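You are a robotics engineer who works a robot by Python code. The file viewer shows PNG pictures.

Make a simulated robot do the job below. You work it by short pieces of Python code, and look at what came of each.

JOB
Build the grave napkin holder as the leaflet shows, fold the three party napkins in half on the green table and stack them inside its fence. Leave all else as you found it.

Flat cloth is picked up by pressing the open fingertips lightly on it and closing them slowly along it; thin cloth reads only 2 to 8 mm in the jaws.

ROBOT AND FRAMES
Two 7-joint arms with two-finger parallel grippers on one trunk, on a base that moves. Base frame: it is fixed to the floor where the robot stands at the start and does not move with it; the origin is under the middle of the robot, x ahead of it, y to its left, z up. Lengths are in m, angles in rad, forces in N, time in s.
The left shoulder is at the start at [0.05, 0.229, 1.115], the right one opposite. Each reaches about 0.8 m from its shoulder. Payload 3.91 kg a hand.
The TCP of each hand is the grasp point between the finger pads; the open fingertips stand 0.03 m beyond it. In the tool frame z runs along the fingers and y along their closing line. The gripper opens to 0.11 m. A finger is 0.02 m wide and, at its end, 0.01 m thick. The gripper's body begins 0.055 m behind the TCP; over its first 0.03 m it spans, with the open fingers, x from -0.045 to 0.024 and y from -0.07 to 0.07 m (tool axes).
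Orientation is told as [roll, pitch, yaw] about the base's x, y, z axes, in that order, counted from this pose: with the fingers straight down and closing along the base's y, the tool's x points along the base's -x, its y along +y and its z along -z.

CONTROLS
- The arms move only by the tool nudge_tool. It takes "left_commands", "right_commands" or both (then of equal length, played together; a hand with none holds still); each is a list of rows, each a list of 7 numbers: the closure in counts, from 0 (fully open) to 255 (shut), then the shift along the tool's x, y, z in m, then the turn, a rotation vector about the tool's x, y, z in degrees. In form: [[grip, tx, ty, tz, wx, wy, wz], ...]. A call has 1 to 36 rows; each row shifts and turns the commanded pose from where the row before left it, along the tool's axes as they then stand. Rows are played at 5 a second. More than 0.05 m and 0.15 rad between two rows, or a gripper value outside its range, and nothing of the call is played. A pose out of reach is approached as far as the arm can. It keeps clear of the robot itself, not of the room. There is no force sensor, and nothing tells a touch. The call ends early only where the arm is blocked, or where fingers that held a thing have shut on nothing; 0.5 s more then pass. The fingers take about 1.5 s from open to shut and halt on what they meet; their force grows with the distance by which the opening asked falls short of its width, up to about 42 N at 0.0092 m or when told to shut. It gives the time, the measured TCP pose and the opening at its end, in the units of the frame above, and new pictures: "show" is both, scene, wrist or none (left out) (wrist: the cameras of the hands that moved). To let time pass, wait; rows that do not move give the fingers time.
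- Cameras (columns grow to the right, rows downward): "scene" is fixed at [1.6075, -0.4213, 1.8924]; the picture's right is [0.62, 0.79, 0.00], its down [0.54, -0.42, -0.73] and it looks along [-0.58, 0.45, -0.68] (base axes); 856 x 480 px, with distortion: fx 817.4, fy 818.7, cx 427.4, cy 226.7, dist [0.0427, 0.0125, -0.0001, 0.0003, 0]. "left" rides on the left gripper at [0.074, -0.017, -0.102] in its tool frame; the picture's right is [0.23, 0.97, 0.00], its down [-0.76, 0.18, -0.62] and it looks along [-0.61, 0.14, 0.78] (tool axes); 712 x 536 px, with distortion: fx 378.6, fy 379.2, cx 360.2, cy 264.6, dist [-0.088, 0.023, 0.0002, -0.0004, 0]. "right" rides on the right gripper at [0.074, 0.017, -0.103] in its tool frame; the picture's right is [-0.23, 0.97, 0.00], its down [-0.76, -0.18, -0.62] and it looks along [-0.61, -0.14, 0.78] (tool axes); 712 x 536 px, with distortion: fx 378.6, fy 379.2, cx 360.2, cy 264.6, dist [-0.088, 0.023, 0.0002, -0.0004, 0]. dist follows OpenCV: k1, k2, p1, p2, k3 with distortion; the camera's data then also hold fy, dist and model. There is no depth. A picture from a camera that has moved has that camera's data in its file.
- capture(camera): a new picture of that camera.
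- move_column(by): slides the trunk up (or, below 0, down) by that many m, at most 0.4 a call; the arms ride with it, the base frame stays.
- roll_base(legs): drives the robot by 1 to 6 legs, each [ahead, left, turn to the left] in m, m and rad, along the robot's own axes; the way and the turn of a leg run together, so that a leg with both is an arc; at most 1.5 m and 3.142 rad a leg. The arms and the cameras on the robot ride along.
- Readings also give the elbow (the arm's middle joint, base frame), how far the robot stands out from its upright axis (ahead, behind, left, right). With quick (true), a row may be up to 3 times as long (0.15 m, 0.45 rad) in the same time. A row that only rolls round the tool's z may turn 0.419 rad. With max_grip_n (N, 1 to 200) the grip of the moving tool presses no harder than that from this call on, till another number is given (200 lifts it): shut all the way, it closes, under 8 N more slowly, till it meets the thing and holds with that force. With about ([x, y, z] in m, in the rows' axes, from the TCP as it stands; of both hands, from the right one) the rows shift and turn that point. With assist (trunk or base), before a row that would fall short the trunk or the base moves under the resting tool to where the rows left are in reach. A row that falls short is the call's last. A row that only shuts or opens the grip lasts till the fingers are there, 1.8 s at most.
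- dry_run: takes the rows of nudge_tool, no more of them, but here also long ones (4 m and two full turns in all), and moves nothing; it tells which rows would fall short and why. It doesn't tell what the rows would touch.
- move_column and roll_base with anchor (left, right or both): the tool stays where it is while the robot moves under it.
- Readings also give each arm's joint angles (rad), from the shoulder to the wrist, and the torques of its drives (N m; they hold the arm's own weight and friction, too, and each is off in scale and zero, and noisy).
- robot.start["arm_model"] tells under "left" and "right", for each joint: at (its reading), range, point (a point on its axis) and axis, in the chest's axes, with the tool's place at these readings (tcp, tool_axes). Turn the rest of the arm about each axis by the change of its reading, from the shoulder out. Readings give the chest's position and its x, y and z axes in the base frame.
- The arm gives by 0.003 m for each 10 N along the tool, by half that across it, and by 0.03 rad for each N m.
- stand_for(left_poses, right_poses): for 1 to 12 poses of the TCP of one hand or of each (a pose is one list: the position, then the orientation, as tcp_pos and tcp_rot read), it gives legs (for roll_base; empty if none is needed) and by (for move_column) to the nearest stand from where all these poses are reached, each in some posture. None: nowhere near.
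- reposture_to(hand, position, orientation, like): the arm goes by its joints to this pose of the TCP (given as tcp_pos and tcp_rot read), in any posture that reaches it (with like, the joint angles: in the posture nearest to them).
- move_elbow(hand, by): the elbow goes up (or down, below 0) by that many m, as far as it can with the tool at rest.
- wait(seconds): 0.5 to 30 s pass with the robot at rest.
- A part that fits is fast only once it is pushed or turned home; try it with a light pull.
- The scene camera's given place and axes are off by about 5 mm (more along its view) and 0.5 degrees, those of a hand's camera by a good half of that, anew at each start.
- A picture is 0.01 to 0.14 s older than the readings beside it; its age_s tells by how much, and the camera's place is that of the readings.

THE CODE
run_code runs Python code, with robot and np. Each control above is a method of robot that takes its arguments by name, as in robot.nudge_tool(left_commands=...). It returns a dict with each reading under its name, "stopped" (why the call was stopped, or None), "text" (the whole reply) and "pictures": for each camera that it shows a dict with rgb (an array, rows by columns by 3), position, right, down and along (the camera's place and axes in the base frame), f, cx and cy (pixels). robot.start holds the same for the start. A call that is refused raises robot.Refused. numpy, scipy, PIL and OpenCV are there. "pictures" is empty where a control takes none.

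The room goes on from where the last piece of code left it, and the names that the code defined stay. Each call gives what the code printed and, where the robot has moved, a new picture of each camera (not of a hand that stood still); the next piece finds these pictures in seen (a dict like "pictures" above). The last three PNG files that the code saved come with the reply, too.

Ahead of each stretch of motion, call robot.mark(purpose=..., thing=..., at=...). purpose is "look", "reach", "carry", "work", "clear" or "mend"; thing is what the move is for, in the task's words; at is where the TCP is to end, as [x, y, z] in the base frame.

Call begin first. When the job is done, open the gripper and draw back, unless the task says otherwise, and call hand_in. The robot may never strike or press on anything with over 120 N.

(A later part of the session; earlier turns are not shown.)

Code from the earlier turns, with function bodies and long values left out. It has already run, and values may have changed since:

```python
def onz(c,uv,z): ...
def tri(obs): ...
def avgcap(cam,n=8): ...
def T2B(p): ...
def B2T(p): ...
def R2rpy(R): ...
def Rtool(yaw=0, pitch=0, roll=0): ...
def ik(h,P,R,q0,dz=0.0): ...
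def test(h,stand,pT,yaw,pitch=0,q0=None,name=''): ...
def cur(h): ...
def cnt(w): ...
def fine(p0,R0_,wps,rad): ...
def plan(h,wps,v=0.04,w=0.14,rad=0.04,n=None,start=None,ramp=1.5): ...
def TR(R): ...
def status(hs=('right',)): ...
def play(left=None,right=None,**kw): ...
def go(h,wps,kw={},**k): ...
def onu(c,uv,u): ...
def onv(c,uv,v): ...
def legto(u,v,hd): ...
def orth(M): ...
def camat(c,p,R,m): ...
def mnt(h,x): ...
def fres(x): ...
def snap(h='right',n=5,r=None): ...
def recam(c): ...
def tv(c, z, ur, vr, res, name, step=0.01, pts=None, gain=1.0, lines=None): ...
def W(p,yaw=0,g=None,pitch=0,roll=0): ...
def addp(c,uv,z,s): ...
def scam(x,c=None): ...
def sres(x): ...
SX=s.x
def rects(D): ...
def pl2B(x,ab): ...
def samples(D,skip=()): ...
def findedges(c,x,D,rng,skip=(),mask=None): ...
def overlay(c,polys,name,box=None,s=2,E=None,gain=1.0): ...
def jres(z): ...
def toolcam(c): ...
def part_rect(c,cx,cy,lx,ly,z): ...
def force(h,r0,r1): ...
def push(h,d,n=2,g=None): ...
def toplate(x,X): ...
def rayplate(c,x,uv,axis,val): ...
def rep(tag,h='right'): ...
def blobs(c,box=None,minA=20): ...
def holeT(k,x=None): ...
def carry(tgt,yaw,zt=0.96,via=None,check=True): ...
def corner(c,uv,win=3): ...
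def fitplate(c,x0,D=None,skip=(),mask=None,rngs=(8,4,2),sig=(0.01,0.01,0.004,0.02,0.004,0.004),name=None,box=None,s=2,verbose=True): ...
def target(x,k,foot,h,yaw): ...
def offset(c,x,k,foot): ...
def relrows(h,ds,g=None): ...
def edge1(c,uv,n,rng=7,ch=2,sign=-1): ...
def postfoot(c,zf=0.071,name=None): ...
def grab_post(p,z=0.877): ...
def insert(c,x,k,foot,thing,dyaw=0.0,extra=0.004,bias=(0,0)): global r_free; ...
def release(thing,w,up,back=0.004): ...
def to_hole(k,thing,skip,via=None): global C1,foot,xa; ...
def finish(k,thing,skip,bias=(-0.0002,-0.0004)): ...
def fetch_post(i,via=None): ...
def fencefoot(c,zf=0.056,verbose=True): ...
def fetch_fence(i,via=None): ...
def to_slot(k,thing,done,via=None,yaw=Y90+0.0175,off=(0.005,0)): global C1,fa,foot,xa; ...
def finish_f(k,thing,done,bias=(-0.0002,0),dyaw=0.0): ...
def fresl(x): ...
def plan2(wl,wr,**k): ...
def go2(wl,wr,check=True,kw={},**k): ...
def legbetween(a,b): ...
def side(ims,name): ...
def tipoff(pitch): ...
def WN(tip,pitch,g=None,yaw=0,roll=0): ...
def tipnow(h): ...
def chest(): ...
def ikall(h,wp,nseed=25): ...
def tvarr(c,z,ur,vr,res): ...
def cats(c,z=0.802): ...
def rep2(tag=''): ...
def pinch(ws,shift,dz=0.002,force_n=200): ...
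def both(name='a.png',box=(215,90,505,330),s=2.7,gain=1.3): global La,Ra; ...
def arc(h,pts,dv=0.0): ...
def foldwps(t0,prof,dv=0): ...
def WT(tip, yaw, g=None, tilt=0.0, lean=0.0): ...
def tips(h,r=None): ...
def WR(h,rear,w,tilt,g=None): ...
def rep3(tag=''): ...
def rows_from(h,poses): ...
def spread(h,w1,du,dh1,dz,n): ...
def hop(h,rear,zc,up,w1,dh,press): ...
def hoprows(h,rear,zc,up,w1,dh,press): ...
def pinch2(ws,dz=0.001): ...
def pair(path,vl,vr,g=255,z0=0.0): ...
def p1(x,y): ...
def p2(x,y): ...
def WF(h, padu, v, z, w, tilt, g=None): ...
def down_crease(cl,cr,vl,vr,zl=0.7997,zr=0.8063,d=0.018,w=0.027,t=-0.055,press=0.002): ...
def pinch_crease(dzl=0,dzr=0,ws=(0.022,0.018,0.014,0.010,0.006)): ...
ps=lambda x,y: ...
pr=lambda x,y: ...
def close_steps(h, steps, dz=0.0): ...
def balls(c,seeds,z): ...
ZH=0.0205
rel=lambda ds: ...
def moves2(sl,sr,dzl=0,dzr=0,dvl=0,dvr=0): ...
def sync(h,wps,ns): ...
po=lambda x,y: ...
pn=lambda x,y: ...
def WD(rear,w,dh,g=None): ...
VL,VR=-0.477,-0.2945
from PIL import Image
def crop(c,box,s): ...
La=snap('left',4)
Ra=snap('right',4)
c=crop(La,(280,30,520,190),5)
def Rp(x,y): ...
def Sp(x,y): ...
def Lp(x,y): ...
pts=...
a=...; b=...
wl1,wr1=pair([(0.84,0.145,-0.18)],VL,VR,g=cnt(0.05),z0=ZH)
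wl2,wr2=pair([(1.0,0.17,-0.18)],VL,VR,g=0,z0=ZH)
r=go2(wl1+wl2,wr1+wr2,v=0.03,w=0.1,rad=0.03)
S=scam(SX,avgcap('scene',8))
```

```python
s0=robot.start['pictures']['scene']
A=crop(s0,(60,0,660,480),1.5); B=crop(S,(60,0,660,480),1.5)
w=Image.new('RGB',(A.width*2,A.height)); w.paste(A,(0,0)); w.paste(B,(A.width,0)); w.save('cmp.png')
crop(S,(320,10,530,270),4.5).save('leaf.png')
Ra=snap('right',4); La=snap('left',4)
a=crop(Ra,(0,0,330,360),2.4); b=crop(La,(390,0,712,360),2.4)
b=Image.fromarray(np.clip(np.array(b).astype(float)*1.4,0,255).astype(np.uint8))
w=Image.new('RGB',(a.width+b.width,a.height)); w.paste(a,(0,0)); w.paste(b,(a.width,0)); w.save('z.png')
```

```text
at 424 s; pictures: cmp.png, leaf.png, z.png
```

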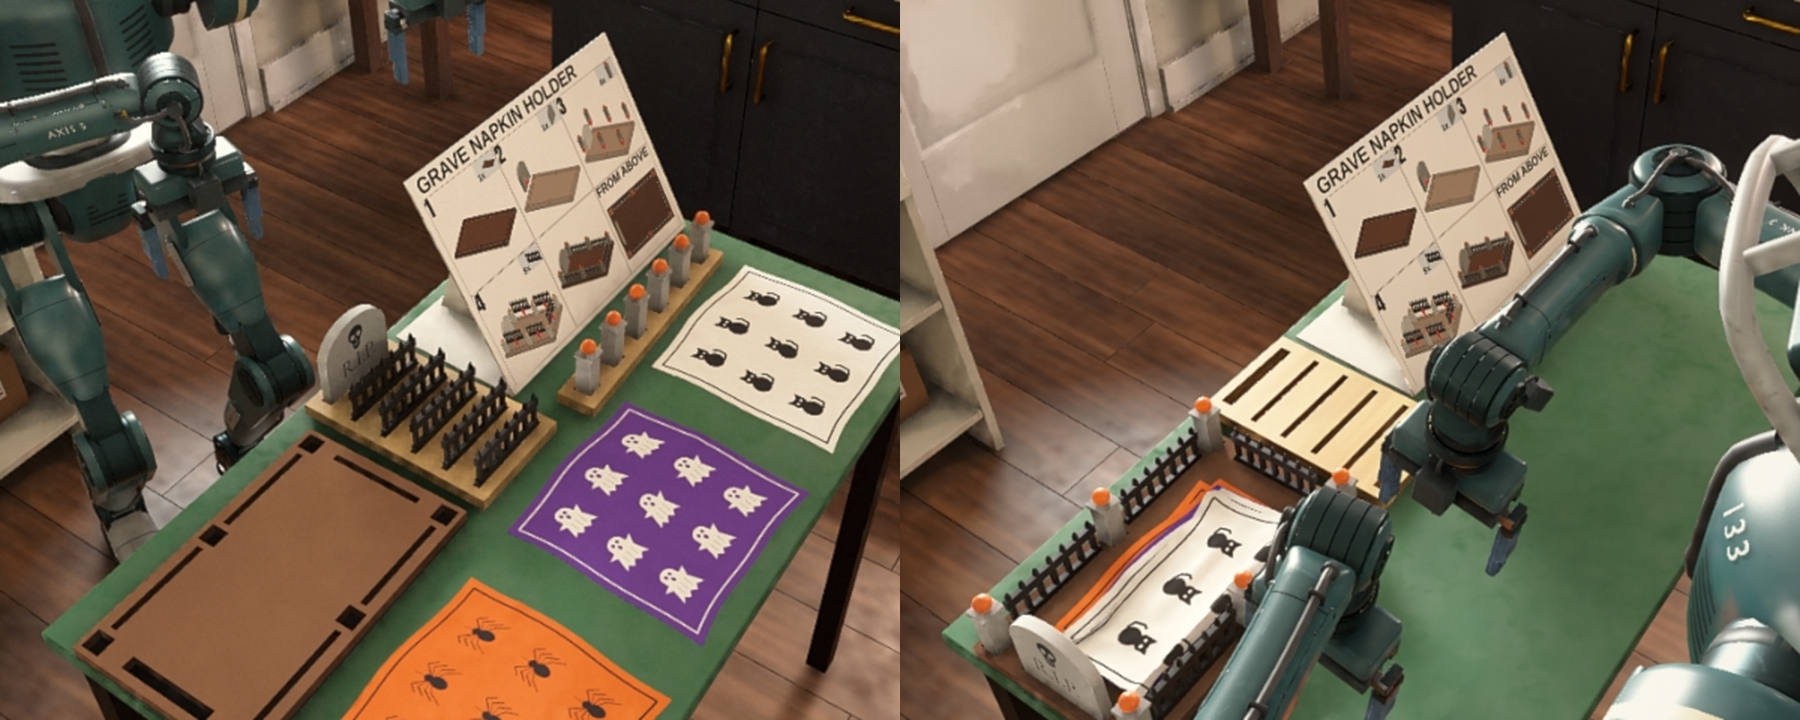

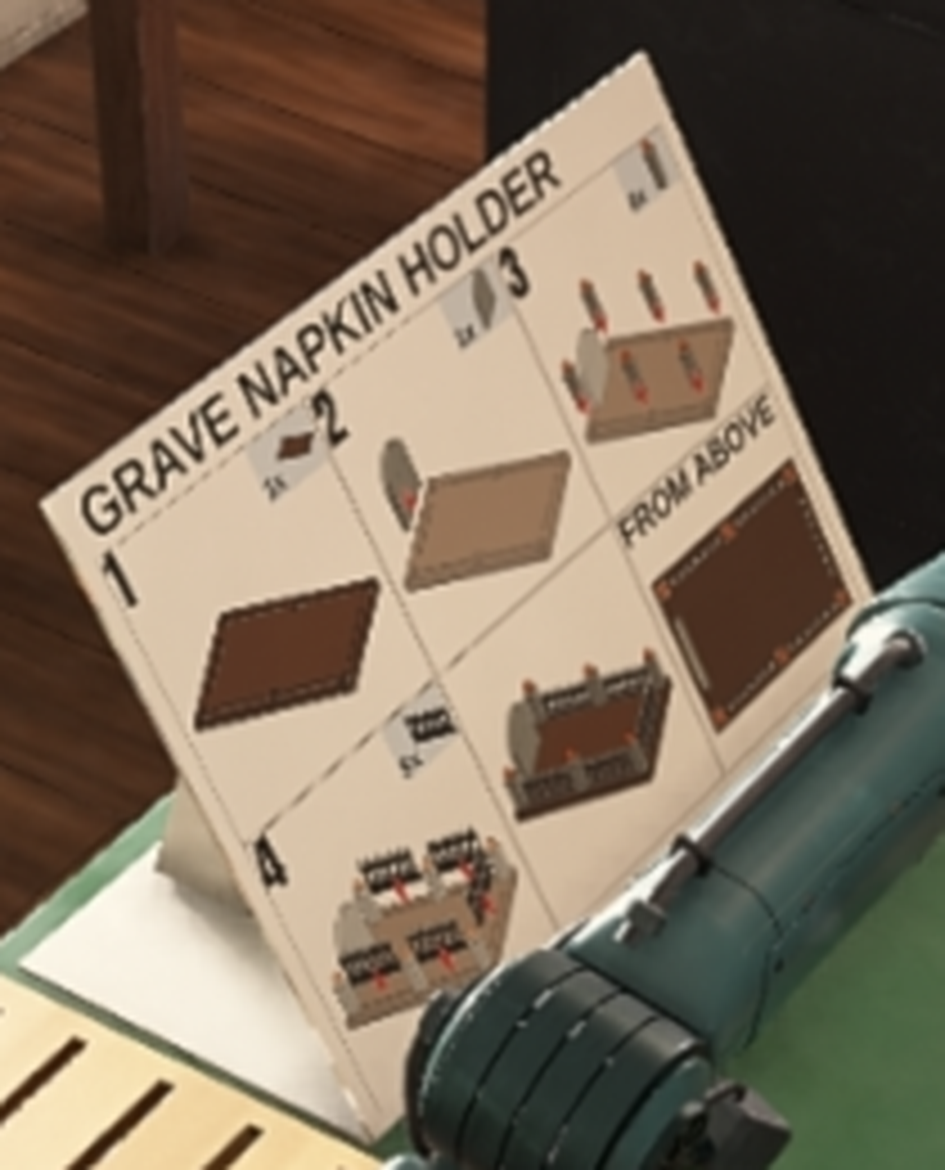

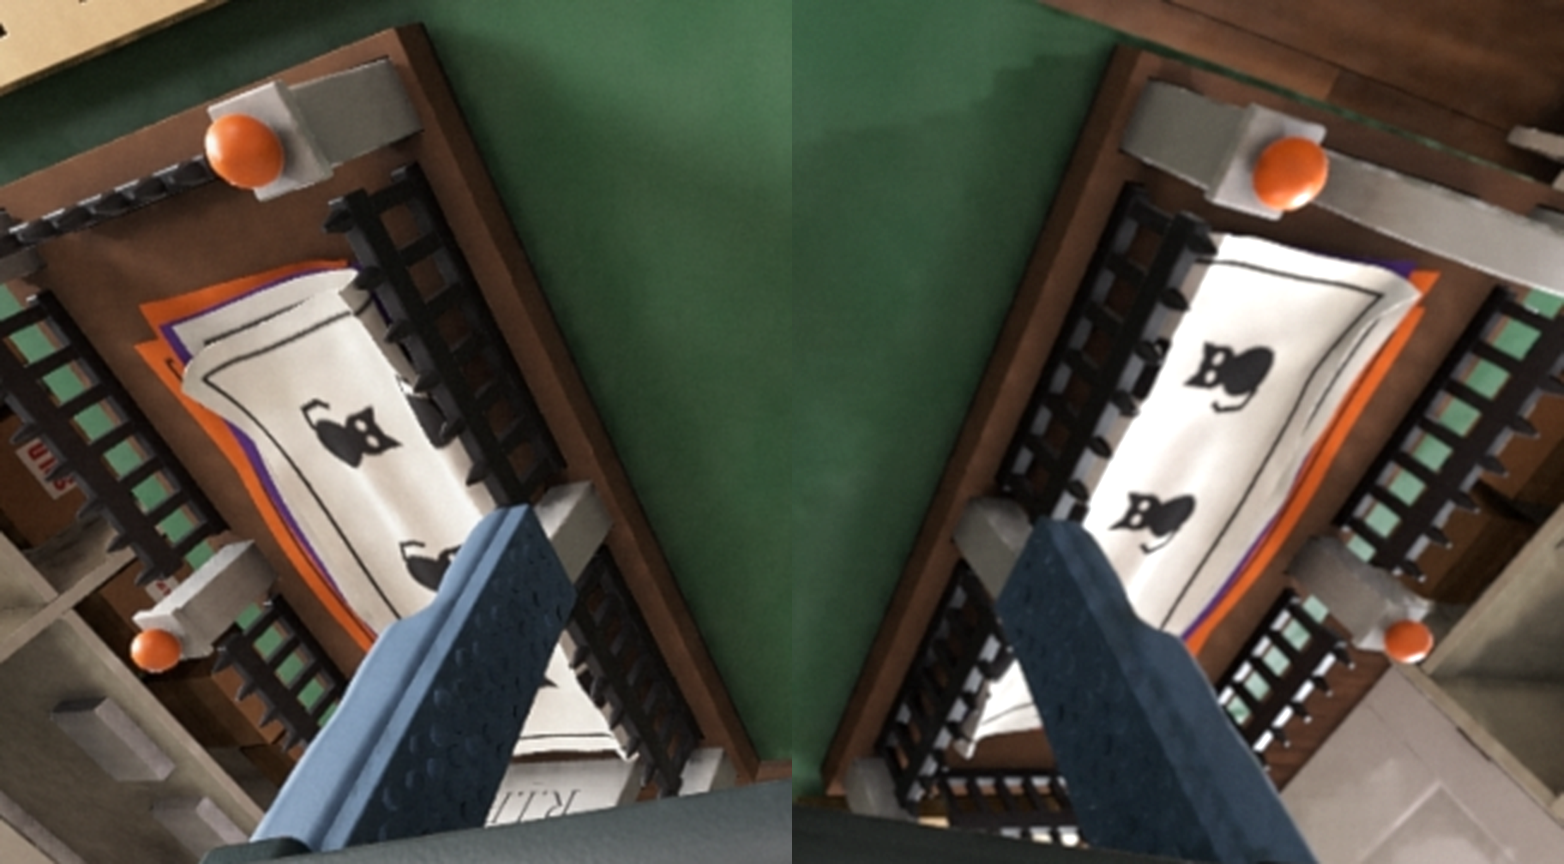

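Request:
hand_in()

```text
Handed in.
```

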